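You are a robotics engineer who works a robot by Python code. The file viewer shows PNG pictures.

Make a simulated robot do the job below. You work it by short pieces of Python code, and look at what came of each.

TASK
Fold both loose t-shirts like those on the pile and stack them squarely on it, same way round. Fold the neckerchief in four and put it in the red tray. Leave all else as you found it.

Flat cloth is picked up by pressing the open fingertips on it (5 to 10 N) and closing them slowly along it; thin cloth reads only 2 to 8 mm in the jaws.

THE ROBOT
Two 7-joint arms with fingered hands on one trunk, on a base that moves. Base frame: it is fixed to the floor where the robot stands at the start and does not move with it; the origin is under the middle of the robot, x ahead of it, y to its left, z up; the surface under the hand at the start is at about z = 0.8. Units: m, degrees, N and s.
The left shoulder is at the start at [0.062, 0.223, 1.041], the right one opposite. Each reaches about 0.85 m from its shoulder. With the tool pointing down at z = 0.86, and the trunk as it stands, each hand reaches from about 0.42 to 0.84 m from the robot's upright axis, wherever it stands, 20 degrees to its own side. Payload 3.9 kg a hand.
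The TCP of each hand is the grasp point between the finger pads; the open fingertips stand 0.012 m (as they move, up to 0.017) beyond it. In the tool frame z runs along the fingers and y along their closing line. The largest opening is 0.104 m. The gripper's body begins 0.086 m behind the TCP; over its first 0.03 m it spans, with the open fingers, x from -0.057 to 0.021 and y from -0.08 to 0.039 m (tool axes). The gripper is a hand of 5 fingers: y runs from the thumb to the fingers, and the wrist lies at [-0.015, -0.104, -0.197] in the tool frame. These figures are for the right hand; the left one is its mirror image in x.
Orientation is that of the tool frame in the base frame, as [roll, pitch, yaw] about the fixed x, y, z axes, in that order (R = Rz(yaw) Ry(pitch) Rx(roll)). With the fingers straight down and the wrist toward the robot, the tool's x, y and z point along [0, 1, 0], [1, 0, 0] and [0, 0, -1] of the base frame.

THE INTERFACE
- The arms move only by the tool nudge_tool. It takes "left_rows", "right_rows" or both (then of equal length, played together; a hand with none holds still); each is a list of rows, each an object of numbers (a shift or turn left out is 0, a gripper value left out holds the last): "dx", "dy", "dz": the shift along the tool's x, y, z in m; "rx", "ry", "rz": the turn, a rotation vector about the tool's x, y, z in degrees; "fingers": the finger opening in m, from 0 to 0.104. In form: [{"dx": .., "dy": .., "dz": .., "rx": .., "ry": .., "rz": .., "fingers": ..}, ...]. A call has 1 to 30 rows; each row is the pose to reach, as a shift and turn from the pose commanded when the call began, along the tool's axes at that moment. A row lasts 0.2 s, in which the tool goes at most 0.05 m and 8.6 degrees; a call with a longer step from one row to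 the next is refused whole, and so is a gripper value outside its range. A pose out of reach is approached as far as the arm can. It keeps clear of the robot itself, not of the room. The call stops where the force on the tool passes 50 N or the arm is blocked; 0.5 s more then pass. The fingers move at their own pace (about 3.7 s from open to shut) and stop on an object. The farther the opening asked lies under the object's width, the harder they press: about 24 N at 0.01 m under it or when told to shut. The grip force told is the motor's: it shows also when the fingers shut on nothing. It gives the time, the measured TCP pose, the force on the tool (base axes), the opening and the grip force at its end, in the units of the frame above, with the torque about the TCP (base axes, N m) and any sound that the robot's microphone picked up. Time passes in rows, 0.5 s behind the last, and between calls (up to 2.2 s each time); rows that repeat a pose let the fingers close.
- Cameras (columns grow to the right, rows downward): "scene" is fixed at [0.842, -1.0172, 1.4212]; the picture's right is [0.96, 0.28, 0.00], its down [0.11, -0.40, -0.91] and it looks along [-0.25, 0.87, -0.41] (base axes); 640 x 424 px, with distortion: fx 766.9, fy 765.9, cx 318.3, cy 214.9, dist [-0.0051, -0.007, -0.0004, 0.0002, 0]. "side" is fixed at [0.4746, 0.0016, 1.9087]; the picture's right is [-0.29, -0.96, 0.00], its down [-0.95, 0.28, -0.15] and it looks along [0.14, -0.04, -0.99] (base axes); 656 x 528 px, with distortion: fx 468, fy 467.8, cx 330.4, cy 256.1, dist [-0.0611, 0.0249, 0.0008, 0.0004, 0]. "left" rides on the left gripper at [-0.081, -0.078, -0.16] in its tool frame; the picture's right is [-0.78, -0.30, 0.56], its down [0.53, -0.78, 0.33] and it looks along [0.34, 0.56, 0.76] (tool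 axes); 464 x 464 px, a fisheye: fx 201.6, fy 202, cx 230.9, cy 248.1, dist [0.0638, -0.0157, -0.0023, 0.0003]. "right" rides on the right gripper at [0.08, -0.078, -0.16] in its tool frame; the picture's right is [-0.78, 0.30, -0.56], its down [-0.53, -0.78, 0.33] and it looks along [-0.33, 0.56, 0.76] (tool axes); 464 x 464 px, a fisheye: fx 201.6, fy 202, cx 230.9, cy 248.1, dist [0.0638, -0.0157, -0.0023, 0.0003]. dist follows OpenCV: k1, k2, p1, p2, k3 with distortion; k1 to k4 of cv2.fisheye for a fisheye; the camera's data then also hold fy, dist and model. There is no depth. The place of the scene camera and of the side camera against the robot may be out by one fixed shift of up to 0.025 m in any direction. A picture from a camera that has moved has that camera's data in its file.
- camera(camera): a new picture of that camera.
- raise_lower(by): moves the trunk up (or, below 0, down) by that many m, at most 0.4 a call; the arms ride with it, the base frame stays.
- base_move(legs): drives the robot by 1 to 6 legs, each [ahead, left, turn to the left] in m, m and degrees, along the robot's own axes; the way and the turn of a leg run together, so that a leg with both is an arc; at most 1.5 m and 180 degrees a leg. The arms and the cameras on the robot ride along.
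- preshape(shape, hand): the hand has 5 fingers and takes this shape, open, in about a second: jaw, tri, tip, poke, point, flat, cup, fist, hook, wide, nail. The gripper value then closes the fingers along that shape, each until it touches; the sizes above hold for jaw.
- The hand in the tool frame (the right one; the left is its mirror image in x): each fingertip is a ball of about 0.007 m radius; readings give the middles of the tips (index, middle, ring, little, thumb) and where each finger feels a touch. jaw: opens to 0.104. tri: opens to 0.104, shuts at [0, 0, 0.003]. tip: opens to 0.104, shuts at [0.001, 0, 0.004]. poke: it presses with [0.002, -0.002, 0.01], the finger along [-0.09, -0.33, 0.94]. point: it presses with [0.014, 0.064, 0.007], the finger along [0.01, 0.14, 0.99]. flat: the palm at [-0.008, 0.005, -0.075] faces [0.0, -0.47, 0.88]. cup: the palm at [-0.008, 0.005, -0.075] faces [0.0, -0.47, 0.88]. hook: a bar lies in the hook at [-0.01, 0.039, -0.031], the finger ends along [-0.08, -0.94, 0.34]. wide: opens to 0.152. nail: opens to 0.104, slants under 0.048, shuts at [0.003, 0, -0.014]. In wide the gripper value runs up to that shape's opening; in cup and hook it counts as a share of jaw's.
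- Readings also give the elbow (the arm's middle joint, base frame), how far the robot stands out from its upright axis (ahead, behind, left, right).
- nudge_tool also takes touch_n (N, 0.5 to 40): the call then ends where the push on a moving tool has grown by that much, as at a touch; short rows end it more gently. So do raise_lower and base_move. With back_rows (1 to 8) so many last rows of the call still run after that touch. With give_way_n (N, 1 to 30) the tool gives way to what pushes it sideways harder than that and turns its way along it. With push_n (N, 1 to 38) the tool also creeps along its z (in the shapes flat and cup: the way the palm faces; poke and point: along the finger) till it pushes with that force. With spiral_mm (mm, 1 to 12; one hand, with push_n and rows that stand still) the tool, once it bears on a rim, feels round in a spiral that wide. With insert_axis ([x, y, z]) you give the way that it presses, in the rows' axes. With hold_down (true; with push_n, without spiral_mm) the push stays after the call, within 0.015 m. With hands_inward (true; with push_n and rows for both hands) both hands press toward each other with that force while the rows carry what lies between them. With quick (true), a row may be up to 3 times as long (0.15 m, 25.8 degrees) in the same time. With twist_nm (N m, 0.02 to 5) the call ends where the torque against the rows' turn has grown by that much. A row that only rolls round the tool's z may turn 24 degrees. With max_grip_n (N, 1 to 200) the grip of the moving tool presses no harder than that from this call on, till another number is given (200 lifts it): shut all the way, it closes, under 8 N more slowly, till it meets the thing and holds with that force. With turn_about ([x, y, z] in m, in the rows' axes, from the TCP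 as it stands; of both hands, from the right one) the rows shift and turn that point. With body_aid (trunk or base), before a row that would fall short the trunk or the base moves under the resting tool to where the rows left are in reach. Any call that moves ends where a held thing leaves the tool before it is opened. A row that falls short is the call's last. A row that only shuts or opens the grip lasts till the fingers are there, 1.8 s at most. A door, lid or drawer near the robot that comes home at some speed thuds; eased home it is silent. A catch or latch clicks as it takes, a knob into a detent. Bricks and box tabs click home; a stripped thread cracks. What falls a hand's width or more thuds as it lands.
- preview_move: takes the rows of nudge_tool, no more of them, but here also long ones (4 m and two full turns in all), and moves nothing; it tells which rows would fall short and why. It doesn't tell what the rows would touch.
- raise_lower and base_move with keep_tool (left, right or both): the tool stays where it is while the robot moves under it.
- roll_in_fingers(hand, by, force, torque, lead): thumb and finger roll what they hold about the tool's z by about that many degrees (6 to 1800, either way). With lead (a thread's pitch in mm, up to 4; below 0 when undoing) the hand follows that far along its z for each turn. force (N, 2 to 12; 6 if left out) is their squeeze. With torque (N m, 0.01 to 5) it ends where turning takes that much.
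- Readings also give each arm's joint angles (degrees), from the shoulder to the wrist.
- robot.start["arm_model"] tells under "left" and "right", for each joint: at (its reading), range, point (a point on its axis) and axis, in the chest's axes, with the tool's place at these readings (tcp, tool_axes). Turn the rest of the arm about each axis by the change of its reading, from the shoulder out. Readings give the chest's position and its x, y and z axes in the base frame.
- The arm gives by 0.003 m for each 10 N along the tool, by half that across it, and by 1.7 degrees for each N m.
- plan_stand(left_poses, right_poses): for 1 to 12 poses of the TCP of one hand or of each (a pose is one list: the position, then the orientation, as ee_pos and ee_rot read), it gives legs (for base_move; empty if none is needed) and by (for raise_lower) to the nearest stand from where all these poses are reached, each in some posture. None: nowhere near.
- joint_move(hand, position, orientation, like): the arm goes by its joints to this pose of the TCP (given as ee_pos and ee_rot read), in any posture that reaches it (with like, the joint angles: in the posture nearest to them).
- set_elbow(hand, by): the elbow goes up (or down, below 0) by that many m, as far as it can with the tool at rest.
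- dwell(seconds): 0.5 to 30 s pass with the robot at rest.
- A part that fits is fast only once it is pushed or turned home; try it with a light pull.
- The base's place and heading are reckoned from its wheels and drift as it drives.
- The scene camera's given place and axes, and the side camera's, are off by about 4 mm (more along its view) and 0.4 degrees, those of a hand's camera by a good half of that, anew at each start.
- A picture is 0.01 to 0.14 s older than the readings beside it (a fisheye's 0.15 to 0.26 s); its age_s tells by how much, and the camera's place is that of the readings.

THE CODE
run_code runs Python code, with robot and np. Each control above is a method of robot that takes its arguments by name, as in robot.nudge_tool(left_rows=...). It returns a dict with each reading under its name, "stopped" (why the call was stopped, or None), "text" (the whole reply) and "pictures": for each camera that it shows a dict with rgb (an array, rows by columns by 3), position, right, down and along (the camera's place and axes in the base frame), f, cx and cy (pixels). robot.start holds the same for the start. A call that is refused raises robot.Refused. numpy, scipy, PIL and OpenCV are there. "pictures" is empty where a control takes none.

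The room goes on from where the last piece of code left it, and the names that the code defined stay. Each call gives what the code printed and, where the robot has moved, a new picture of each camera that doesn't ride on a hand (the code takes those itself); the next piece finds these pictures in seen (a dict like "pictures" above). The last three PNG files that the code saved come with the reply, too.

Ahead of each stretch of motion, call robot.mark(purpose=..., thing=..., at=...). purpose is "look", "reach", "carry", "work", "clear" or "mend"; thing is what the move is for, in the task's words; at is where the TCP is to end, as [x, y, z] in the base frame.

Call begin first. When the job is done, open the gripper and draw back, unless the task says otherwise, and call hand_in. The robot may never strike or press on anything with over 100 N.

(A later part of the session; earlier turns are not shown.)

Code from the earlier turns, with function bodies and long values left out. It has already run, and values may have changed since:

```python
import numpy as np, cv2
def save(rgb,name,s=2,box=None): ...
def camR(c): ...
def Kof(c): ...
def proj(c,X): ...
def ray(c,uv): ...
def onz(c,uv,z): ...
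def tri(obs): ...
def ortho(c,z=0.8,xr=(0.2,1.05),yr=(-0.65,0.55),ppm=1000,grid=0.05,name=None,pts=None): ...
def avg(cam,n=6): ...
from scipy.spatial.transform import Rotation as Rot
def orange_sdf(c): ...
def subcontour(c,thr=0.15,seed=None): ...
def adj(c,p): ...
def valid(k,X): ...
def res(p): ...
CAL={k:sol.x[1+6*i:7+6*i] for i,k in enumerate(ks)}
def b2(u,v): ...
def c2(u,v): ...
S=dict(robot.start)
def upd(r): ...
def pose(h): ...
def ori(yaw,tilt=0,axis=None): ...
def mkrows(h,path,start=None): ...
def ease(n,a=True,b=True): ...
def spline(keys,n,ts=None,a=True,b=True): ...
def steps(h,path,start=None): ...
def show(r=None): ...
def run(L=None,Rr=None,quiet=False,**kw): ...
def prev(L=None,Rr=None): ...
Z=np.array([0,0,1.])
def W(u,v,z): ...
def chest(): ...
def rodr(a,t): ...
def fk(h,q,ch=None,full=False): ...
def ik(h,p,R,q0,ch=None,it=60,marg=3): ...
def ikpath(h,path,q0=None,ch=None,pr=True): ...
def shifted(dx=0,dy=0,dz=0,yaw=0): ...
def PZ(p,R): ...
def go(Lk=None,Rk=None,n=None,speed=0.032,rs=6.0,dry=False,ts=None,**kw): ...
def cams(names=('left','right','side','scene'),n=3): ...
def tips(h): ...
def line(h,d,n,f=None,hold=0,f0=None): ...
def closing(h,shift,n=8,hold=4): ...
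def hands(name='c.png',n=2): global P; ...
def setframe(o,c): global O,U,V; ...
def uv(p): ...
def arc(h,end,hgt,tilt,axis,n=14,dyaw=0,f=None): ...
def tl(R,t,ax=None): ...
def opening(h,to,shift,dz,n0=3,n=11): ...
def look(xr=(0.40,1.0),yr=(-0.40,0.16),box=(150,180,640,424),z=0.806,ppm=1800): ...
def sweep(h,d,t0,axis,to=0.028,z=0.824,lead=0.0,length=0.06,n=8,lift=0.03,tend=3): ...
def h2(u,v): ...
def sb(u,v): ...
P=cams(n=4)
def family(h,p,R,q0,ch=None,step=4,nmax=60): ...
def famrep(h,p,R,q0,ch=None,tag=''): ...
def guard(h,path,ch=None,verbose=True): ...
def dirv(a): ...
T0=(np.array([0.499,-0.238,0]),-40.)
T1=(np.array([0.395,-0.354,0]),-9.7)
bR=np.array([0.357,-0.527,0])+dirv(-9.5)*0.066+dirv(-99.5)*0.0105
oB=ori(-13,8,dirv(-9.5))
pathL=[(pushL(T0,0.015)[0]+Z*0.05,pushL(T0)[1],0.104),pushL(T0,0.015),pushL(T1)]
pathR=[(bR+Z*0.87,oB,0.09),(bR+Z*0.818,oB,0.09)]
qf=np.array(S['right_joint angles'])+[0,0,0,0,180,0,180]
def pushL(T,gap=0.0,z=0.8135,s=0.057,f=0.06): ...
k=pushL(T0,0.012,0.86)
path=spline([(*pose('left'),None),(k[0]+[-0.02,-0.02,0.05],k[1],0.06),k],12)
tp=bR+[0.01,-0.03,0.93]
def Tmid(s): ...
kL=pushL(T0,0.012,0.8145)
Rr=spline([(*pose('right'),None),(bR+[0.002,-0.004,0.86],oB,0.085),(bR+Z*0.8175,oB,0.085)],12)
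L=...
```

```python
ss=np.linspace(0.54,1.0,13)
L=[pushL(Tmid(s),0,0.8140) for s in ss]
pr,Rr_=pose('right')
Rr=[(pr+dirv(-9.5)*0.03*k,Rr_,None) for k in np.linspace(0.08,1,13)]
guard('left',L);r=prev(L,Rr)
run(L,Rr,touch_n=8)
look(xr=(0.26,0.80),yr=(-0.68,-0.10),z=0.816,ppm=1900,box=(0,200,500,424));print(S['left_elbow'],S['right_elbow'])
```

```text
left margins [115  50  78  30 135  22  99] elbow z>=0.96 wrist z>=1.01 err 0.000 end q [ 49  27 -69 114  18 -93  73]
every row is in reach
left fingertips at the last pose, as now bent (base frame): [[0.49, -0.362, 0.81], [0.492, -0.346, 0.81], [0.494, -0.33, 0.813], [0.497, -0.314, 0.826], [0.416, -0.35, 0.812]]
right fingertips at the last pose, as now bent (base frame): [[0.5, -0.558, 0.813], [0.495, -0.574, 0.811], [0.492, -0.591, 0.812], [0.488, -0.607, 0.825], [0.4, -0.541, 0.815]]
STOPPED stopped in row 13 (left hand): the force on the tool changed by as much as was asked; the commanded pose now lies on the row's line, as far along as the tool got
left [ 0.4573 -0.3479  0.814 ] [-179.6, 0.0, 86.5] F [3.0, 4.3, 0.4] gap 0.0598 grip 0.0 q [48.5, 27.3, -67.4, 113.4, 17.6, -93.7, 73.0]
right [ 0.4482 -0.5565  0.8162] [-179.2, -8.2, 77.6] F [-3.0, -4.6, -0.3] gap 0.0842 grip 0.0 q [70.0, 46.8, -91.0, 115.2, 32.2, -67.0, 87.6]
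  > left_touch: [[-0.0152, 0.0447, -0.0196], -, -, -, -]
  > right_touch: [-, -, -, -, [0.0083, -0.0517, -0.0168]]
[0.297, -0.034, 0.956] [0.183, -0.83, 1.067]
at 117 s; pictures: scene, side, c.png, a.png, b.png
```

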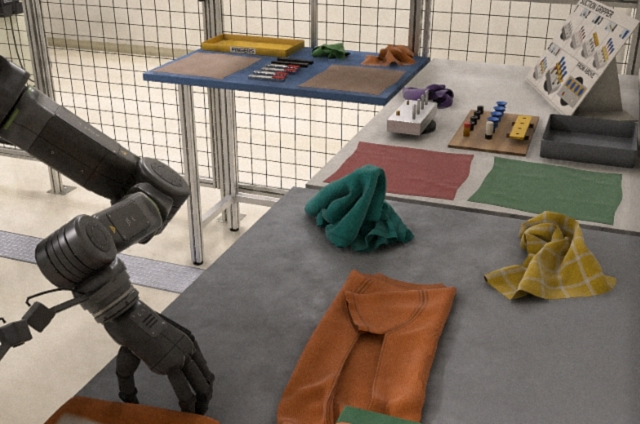

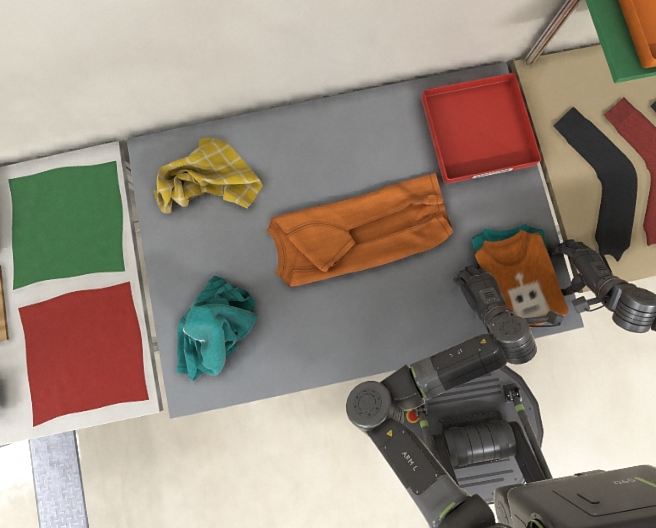

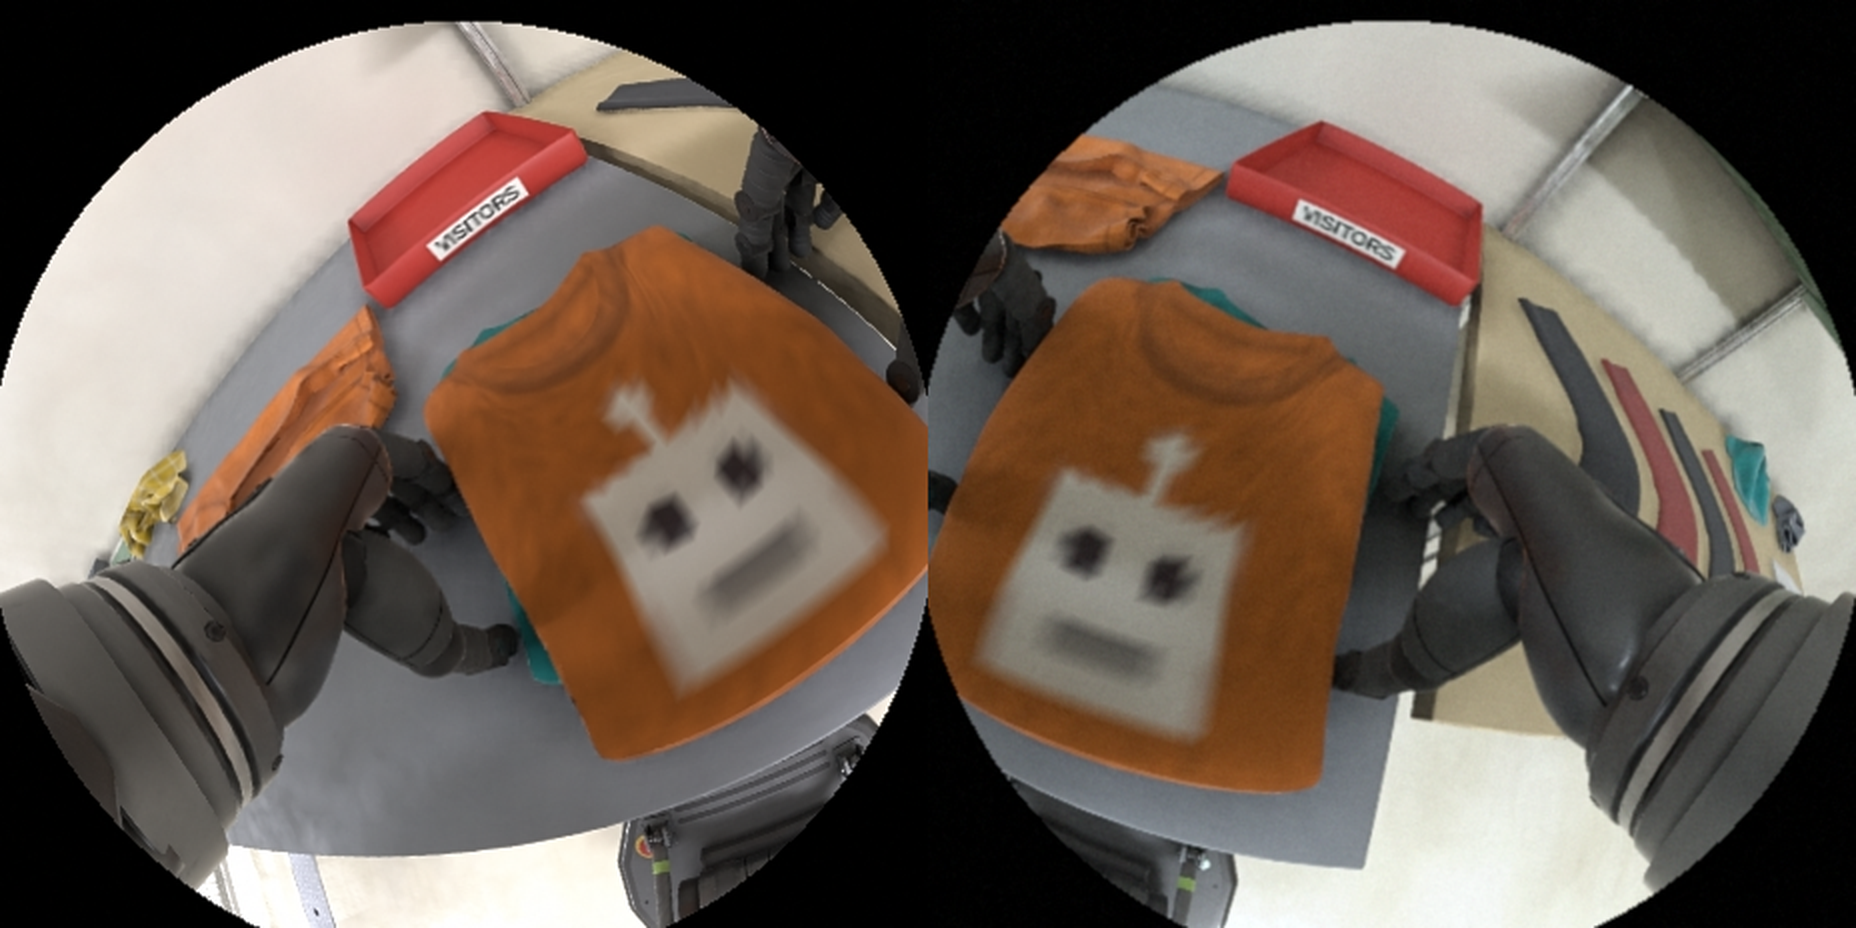

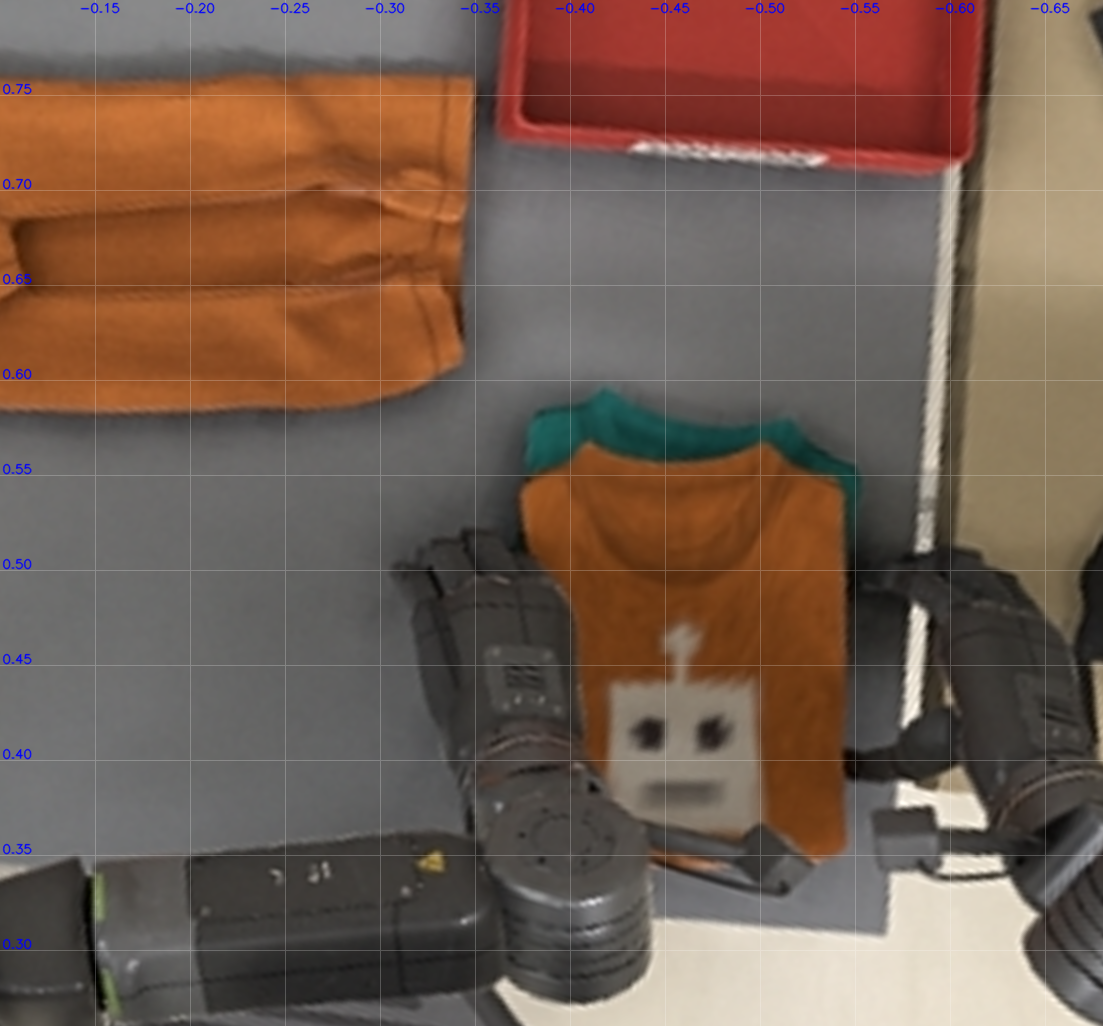

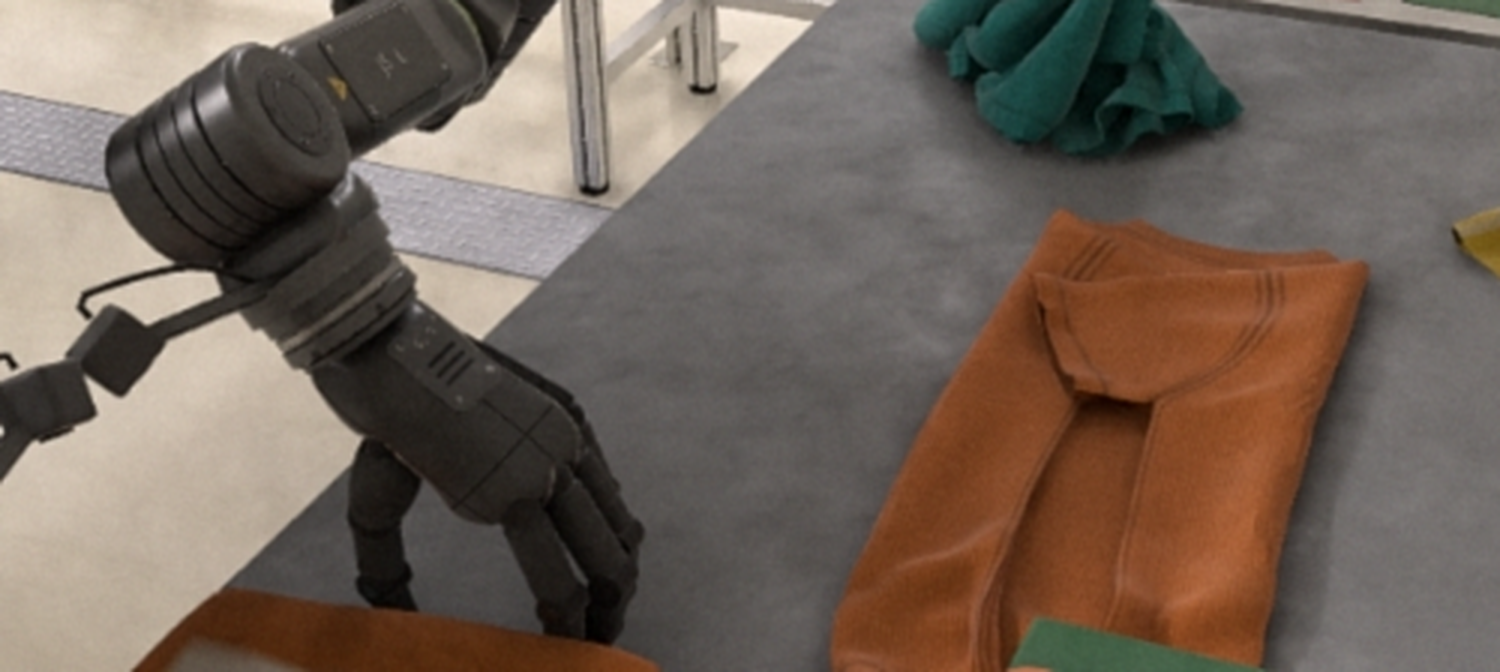

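```python
def rigid(h,piv,d,ang,lift,n=10):
    p,R=pose(h); out=[]
    for s in ease(n):
        Rz=Rot.from_euler('z',ang*s,degrees=True)
        out.append((piv+Rz.apply(p-piv)+np.asarray(d)*s+Z*lift*np.sin(np.pi*s)**0.6*(s<0.999),Rz*R,None))
    return out
piv=np.array([0.415,-0.453,0.83])
L=rigid('left',piv,[0.017,0.005,0],-9.5,0.005);Rr=rigid('right',piv,[0.017,0.005,0],-9.5,0.005)
guard('left',L);guard('right',Rr)
robot.mark(purpose='mend',thing='the pile: square its orange shirt on the teal one',at=[float(x) for x in L[-1][0]])
run(L,Rr)
look(xr=(0.26,0.80),yr=(-0.68,-0.10),z=0.816,ppm=1900,box=(0,200,500,424));print(S['left_elbow'],S['right_elbow'])
```

```text
left margins [115  50  80  31 141  22 100] elbow z>=0.96 wrist z>=1.01 err 0.000 end q [ 51  29 -66 107  23 -83  62]
right margins [100  67  56  29 132  40  75] elbow z>=1.06 wrist z>=1.01 err 0.000 end q [ 69  44 -90 115  30 -75  97]
left [ 0.4898 -0.3536  0.8147] [-179.6, 0.1, 76.3] F [0.0, 1.9, 0.9] gap 0.0595 grip 0.1 q [51.2, 28.7, -66.4, 107.6, 23.6, -82.8, 61.6]
right [ 0.4487 -0.553   0.8191] [-179.2, -8.5, 67.5] F [-1.1, -2.1, 3.4] gap 0.0881 grip 4.0 q [68.5, 43.6, -89.1, 115.5, 30.2, -76.4, 97.1]
  > left_touch: [[-0.0132, 0.0447, -0.0196], -, -, -, -]
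  > right_touch: [[0.0128, 0.0504, 0.0069], -, -, -, [0.0048, -0.0508, 0.0051]]
[0.305, -0.027, 0.969] [0.194, -0.818, 1.057]
at 120 s; pictures: scene, side, c.png, a.png, b.png
```

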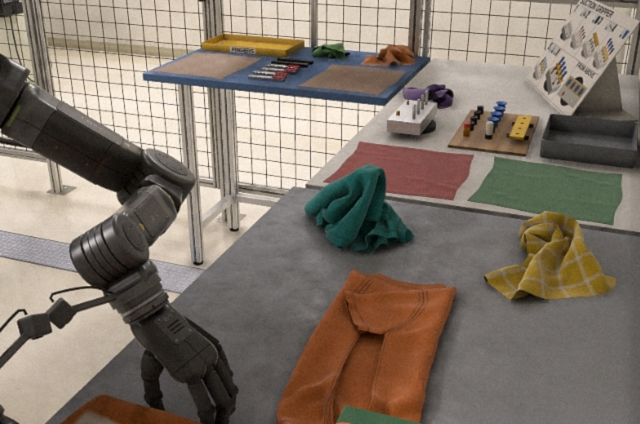

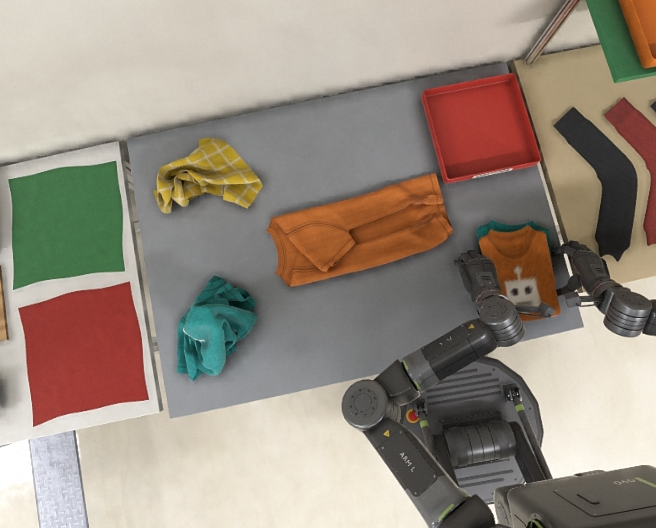

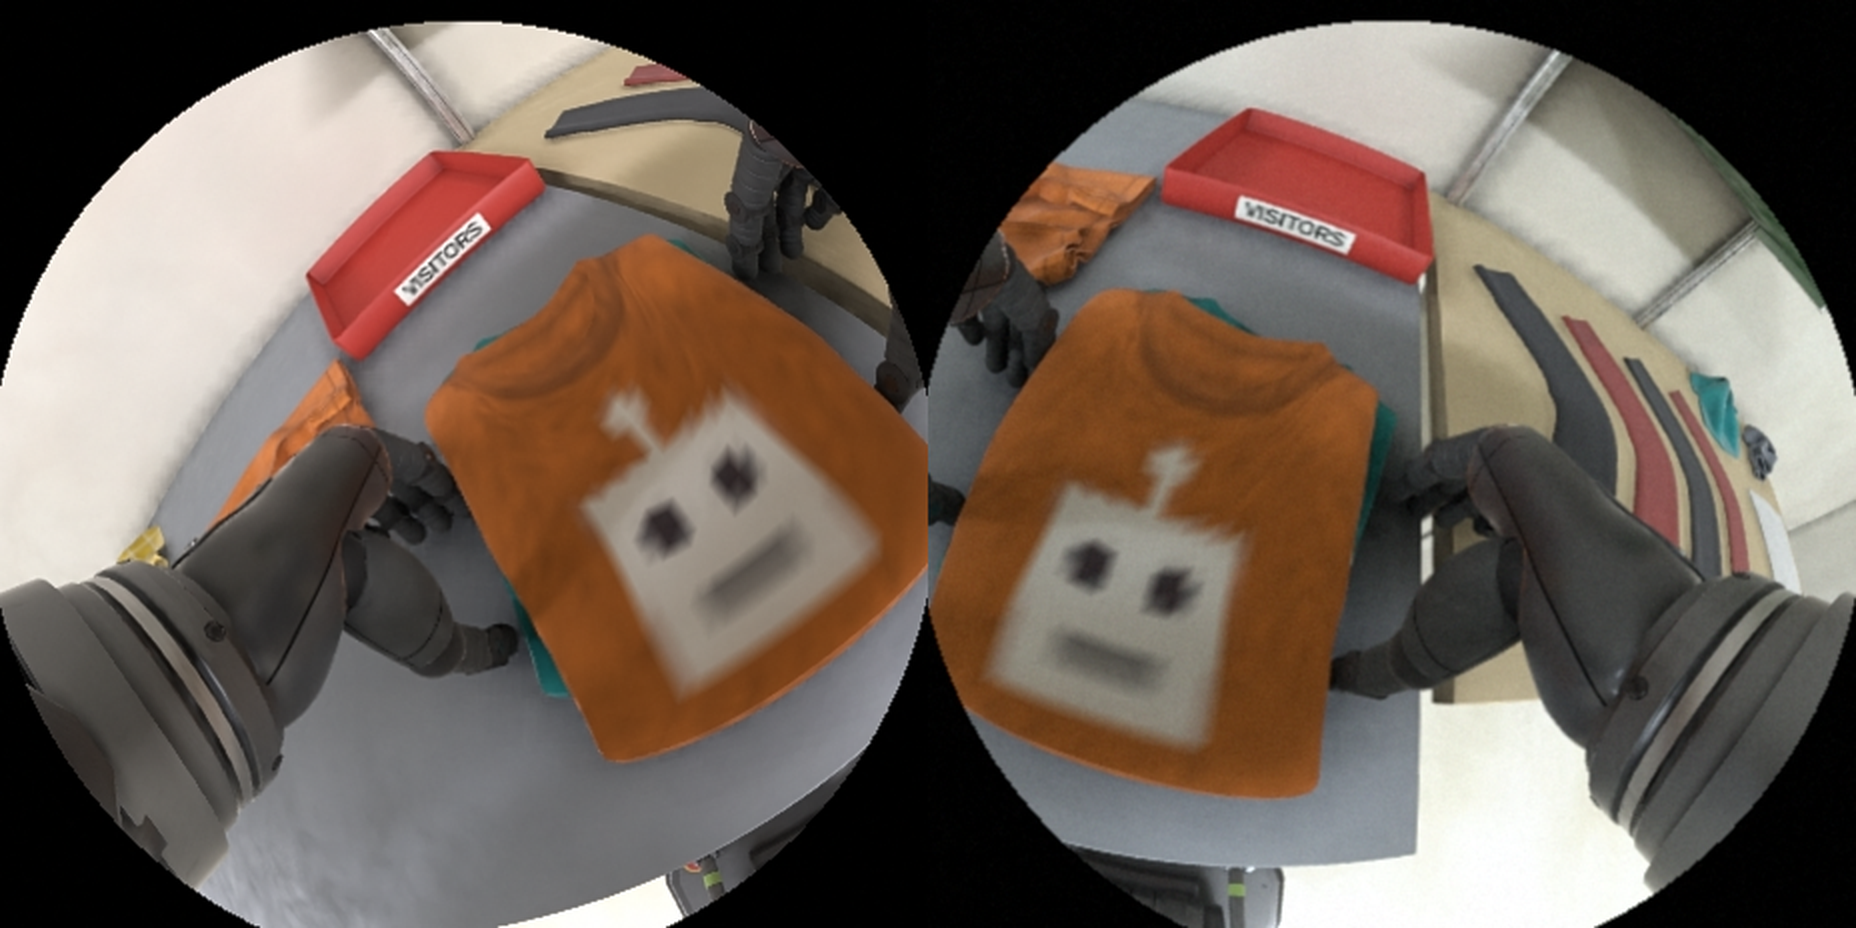

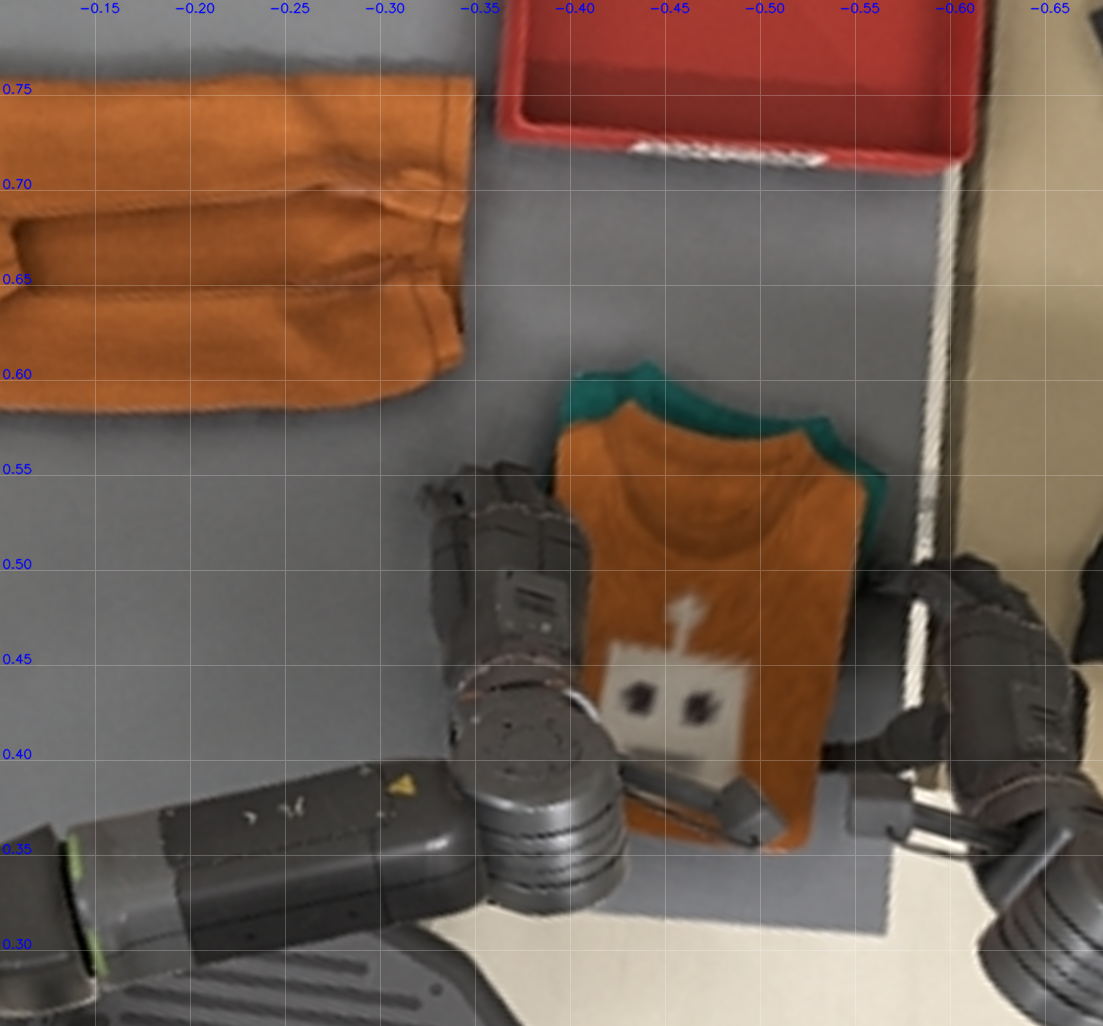

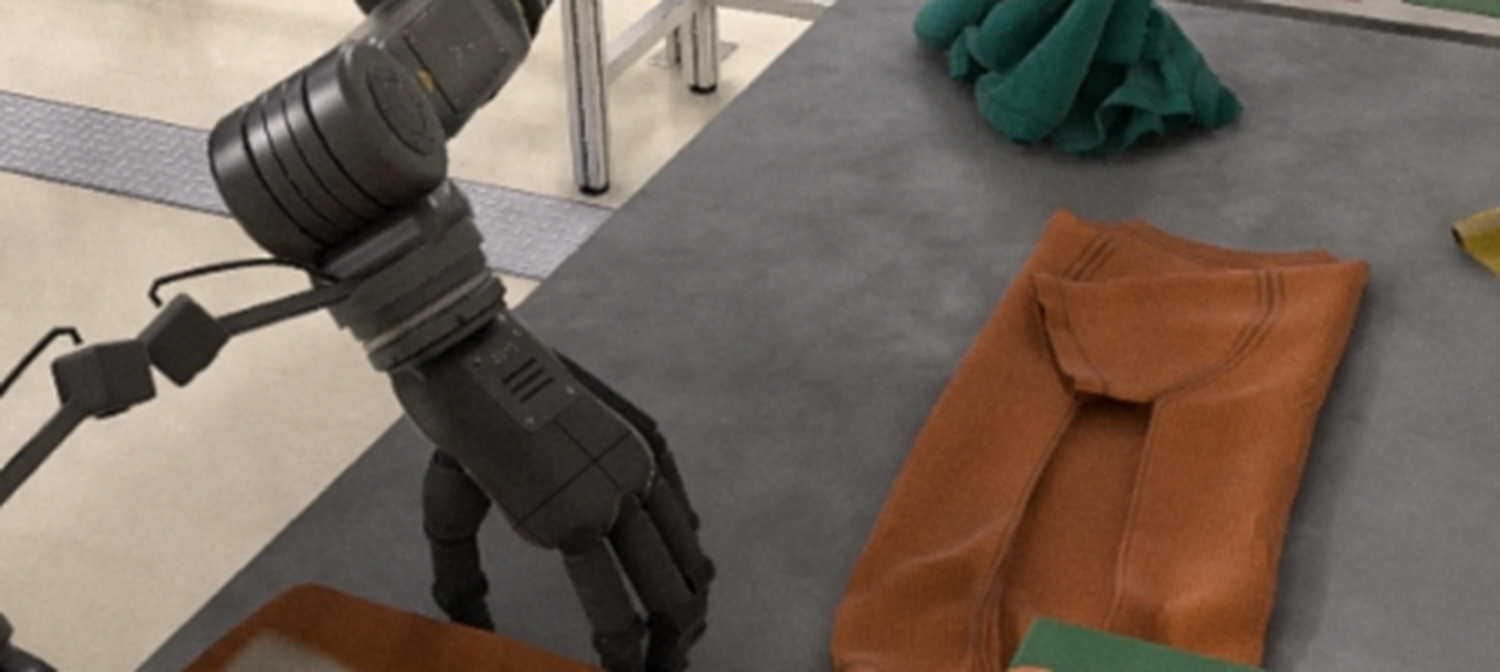

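```python
robot.mark(purpose='clear',thing='the pile',at=[0.52,-0.31,0.89])
pl,Rl=pose('left');pr,Rr_=pose('right')
go([(pl+dirv(80)*0.015+Z*0.003,Rl,0.06),(pl+dirv(60)*0.04+Z*0.065,Rl,0.04)],[(pr+dirv(-105)*0.012+Z*0.008,Rr_,0.085),(pr+dirv(-105)*0.025+Z*0.07,ori(-10),0.04)],n=8)
look(xr=(0.26,0.80),yr=(-0.68,-0.10),z=0.816,ppm=1900,box=(0,200,500,424));print(S['left_elbow'],S['right_elbow'])
```

```text
STOPPED stopped in row 3 (right hand): the held thing left the tool; the commanded pose is now the measured one
left [ 0.4941 -0.3353  0.8207] [-179.6, 0.2, 76.2] F [0.1, 0.3, -0.1] gap 0.0429 grip 4.9 q [51.1, 31.7, -65.0, 109.2, 25.3, -81.9, 60.2]
right [ 0.444  -0.5673  0.8343] [-179.5, -7.0, 69.3] F [-0.2, 0.2, -0.1] gap 0.0624 grip 0.1 q [70.2, 46.4, -88.5, 117.9, 32.2, -76.6, 93.6]
[0.301, -0.011, 0.974] [0.185, -0.829, 1.068]
at 121 s; pictures: scene, side, c.png, a.png, b.png
```

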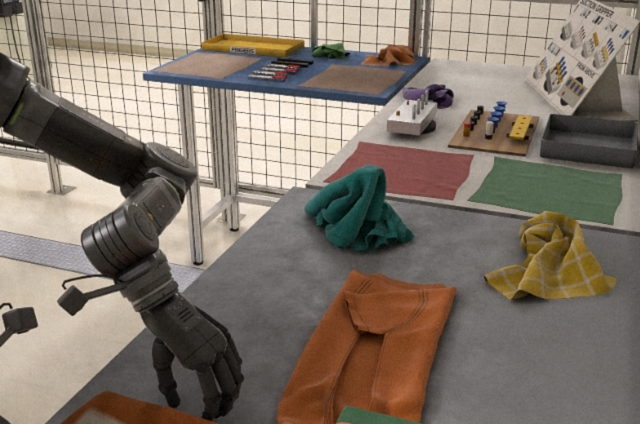

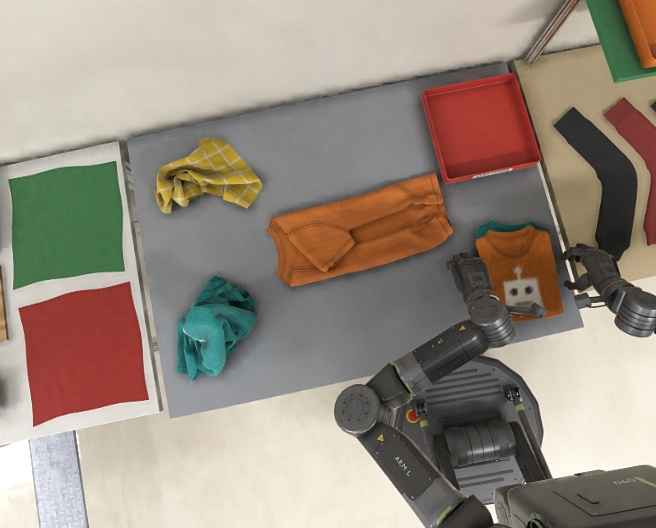

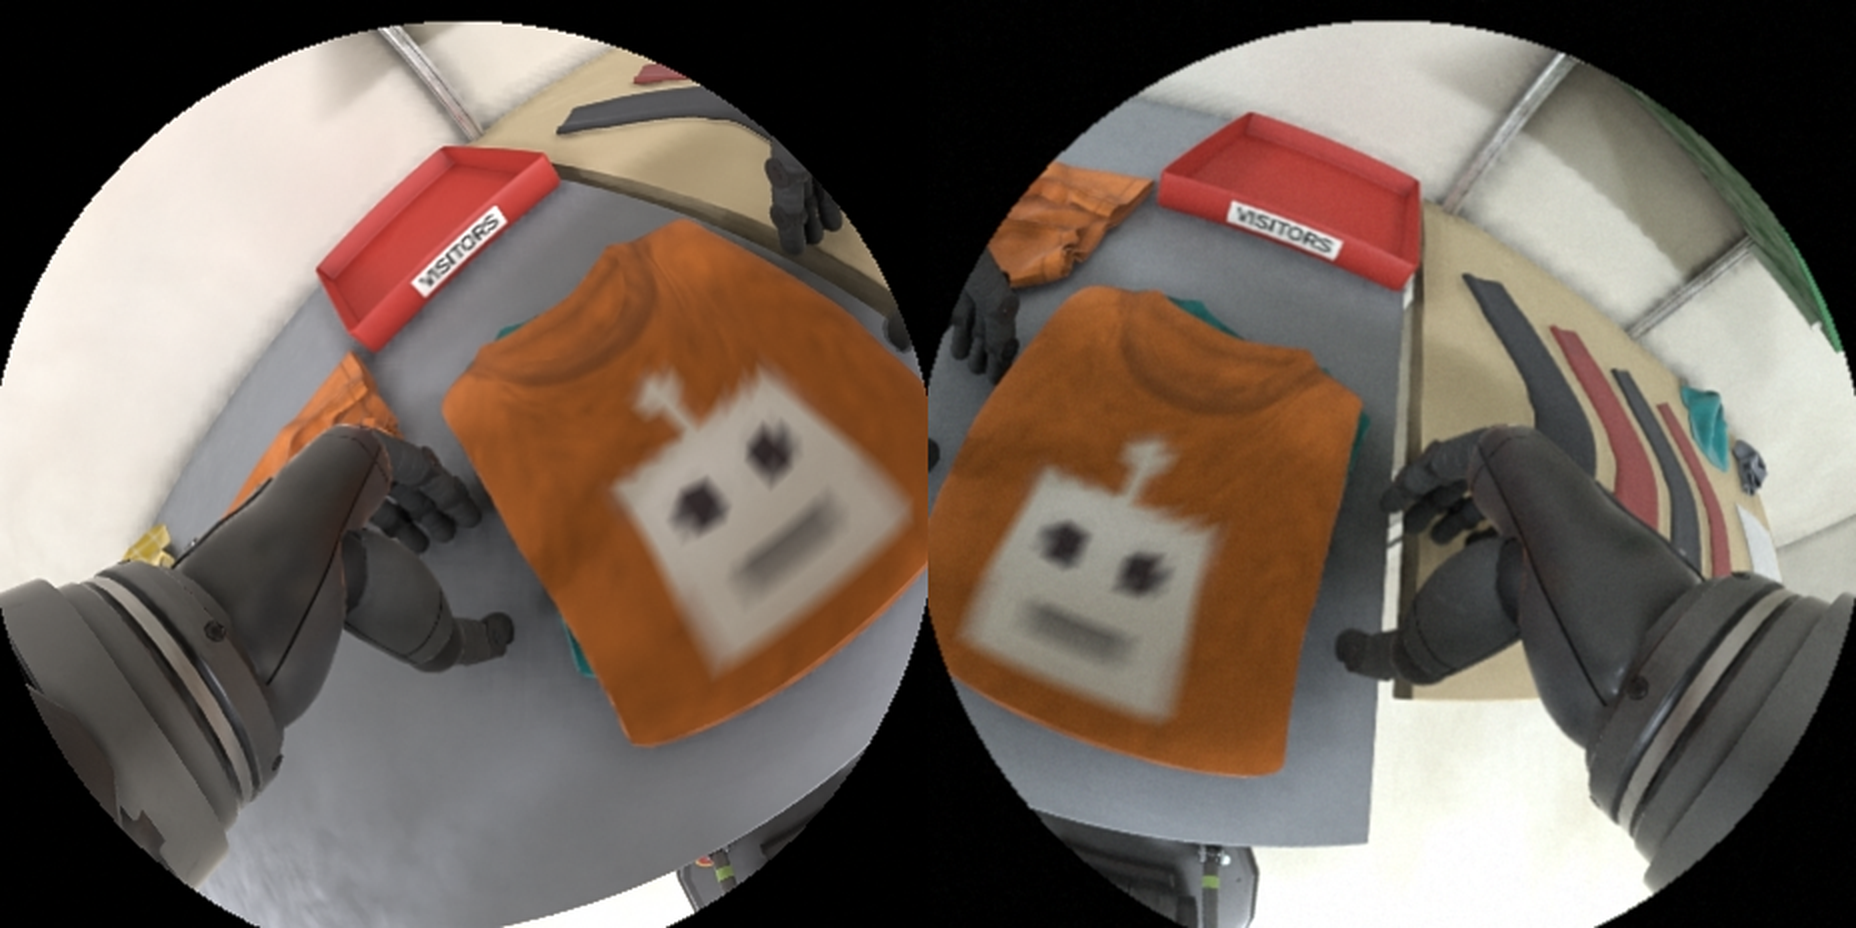

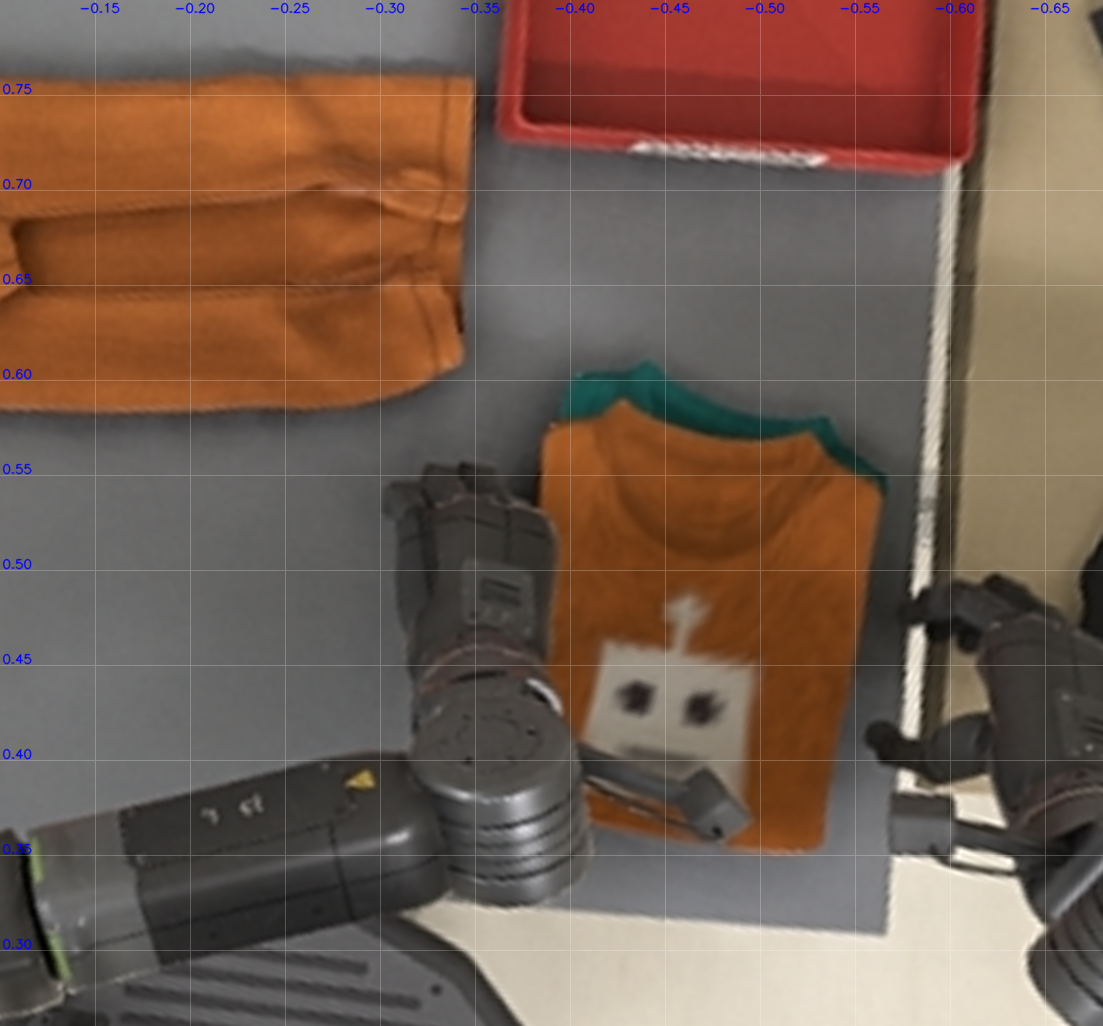

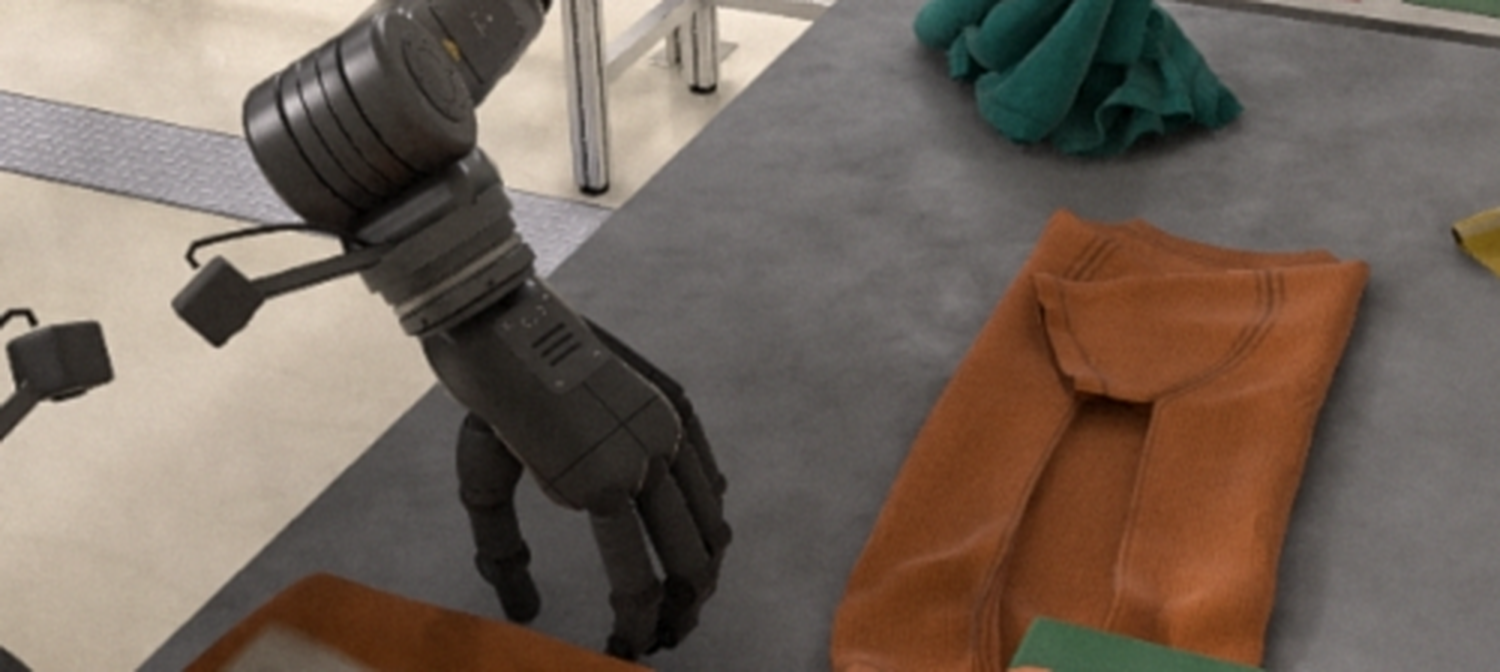

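```python
robot.mark(purpose='mend',thing='the pile: square its teal shirt under the orange one',at=[0.60,-0.42,0.815])
pl,Rl=pose('left');pr,Rr_=pose('right')
oL=ori(-88)
Lk=[(pl+[0.02,0.005,0.045],ori(-30),0.016),(np.array([0.625,-0.40,0.86]),ori(-78),0.016),(np.array([0.635,-0.414,0.8145]),oL,0.016)]
Rk=[(pr+[0.005,0.004,0.03],ori(-14),0.062),(np.array([0.465,-0.518,0.862]),ori(-10),0.062),(np.array([0.465,-0.518,0.847]),ori(-10),0.062)]
L=spline([(pl,Rl,None)]+Lk,16);Rr=spline([(pr,Rr_,None)]+Rk,16)
print(steps('left',L));ok=guard('left',L)&guard('right',Rr);r=prev(L,Rr)
if ok and 'every row' in r['text']:
    run(L,Rr)
    run(None,line('right',[0,0,-0.004],1,hold=4),push_n=3,hold_down=True)
    look(xr=(0.26,0.80),yr=(-0.68,-0.10),z=0.816,ppm=1900,box=(0,200,500,424))
    ortho(P['left'],z=0.812,xr=(0.48,0.70),yr=(-0.56,-0.32),ppm=3500,grid=0.02,name='b.png',pts=tips('left'))
```

```text
[np.float64(0.01951607624242552), np.float64(5.660388769584132)]
left margins [95 21 82 13 73 34 97] elbow z>=0.98 wrist z>=1.01 err 0.000 end q [ 75  -2 -59  15  91 -68 -75]
right margins [ 94  59  57  26 127  34  79] elbow z>=1.07 wrist z>=1.03 err 0.000 end q [ 75  36 -90 112  36 -80  84]
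every row is in reach
left fingertips at the last pose, as now bent (base frame): [[0.63, -0.44, 0.811], [0.647, -0.44, 0.811], [0.663, -0.441, 0.815], [0.679, -0.442, 0.827], [0.634, -0.386, 0.812]]
right fingertips at the last pose, as now bent (base frame): [[0.497, -0.517, 0.843], [0.492, -0.533, 0.843], [0.488, -0.549, 0.846], [0.488, -0.564, 0.859], [0.435, -0.512, 0.844]]
left [ 0.635  -0.4125  0.8141] [-180.0, 0.1, 1.9] F [-0.1, 0.2, -0.3] gap 0.0182 grip 0.1 q [73.6, 0.3, -56.6, 20.8, 88.0, -68.1, -72.1]
right [ 0.4652 -0.5174  0.8493] [179.9, -0.1, 80.0] F [-0.2, 0.7, 3.7] gap 0.0629 grip 0.0 q [74.6, 36.0, -89.6, 112.8, 35.3, -80.4, 83.7]
  > right_touch: [-, [-0.0092, 0.0369, 0.0124], -, -, [0.0038, -0.0432, 0.0115]]
left [ 0.6349 -0.4131  0.8145] [-180.0, 0.0, 1.9] F [-0.2, 0.2, -0.4] gap 0.0182 grip 0.0 q [73.6, 0.2, -56.6, 20.7, 88.0, -68.1, -72.1]
right [ 0.4651 -0.5179  0.8491] [179.7, 0.0, 80.0] F [-0.9, -0.3, 4.0] gap 0.0616 grip 0.2 q [74.5, 36.0, -89.6, 112.8, 35.0, -80.5, 83.8]
  > right_touch: [-, [-0.0104, 0.0382, 0.012], -, -, [0.0041, -0.0445, 0.012]]
at 127 s; pictures: scene, side, c.png, a.png, b.png
```

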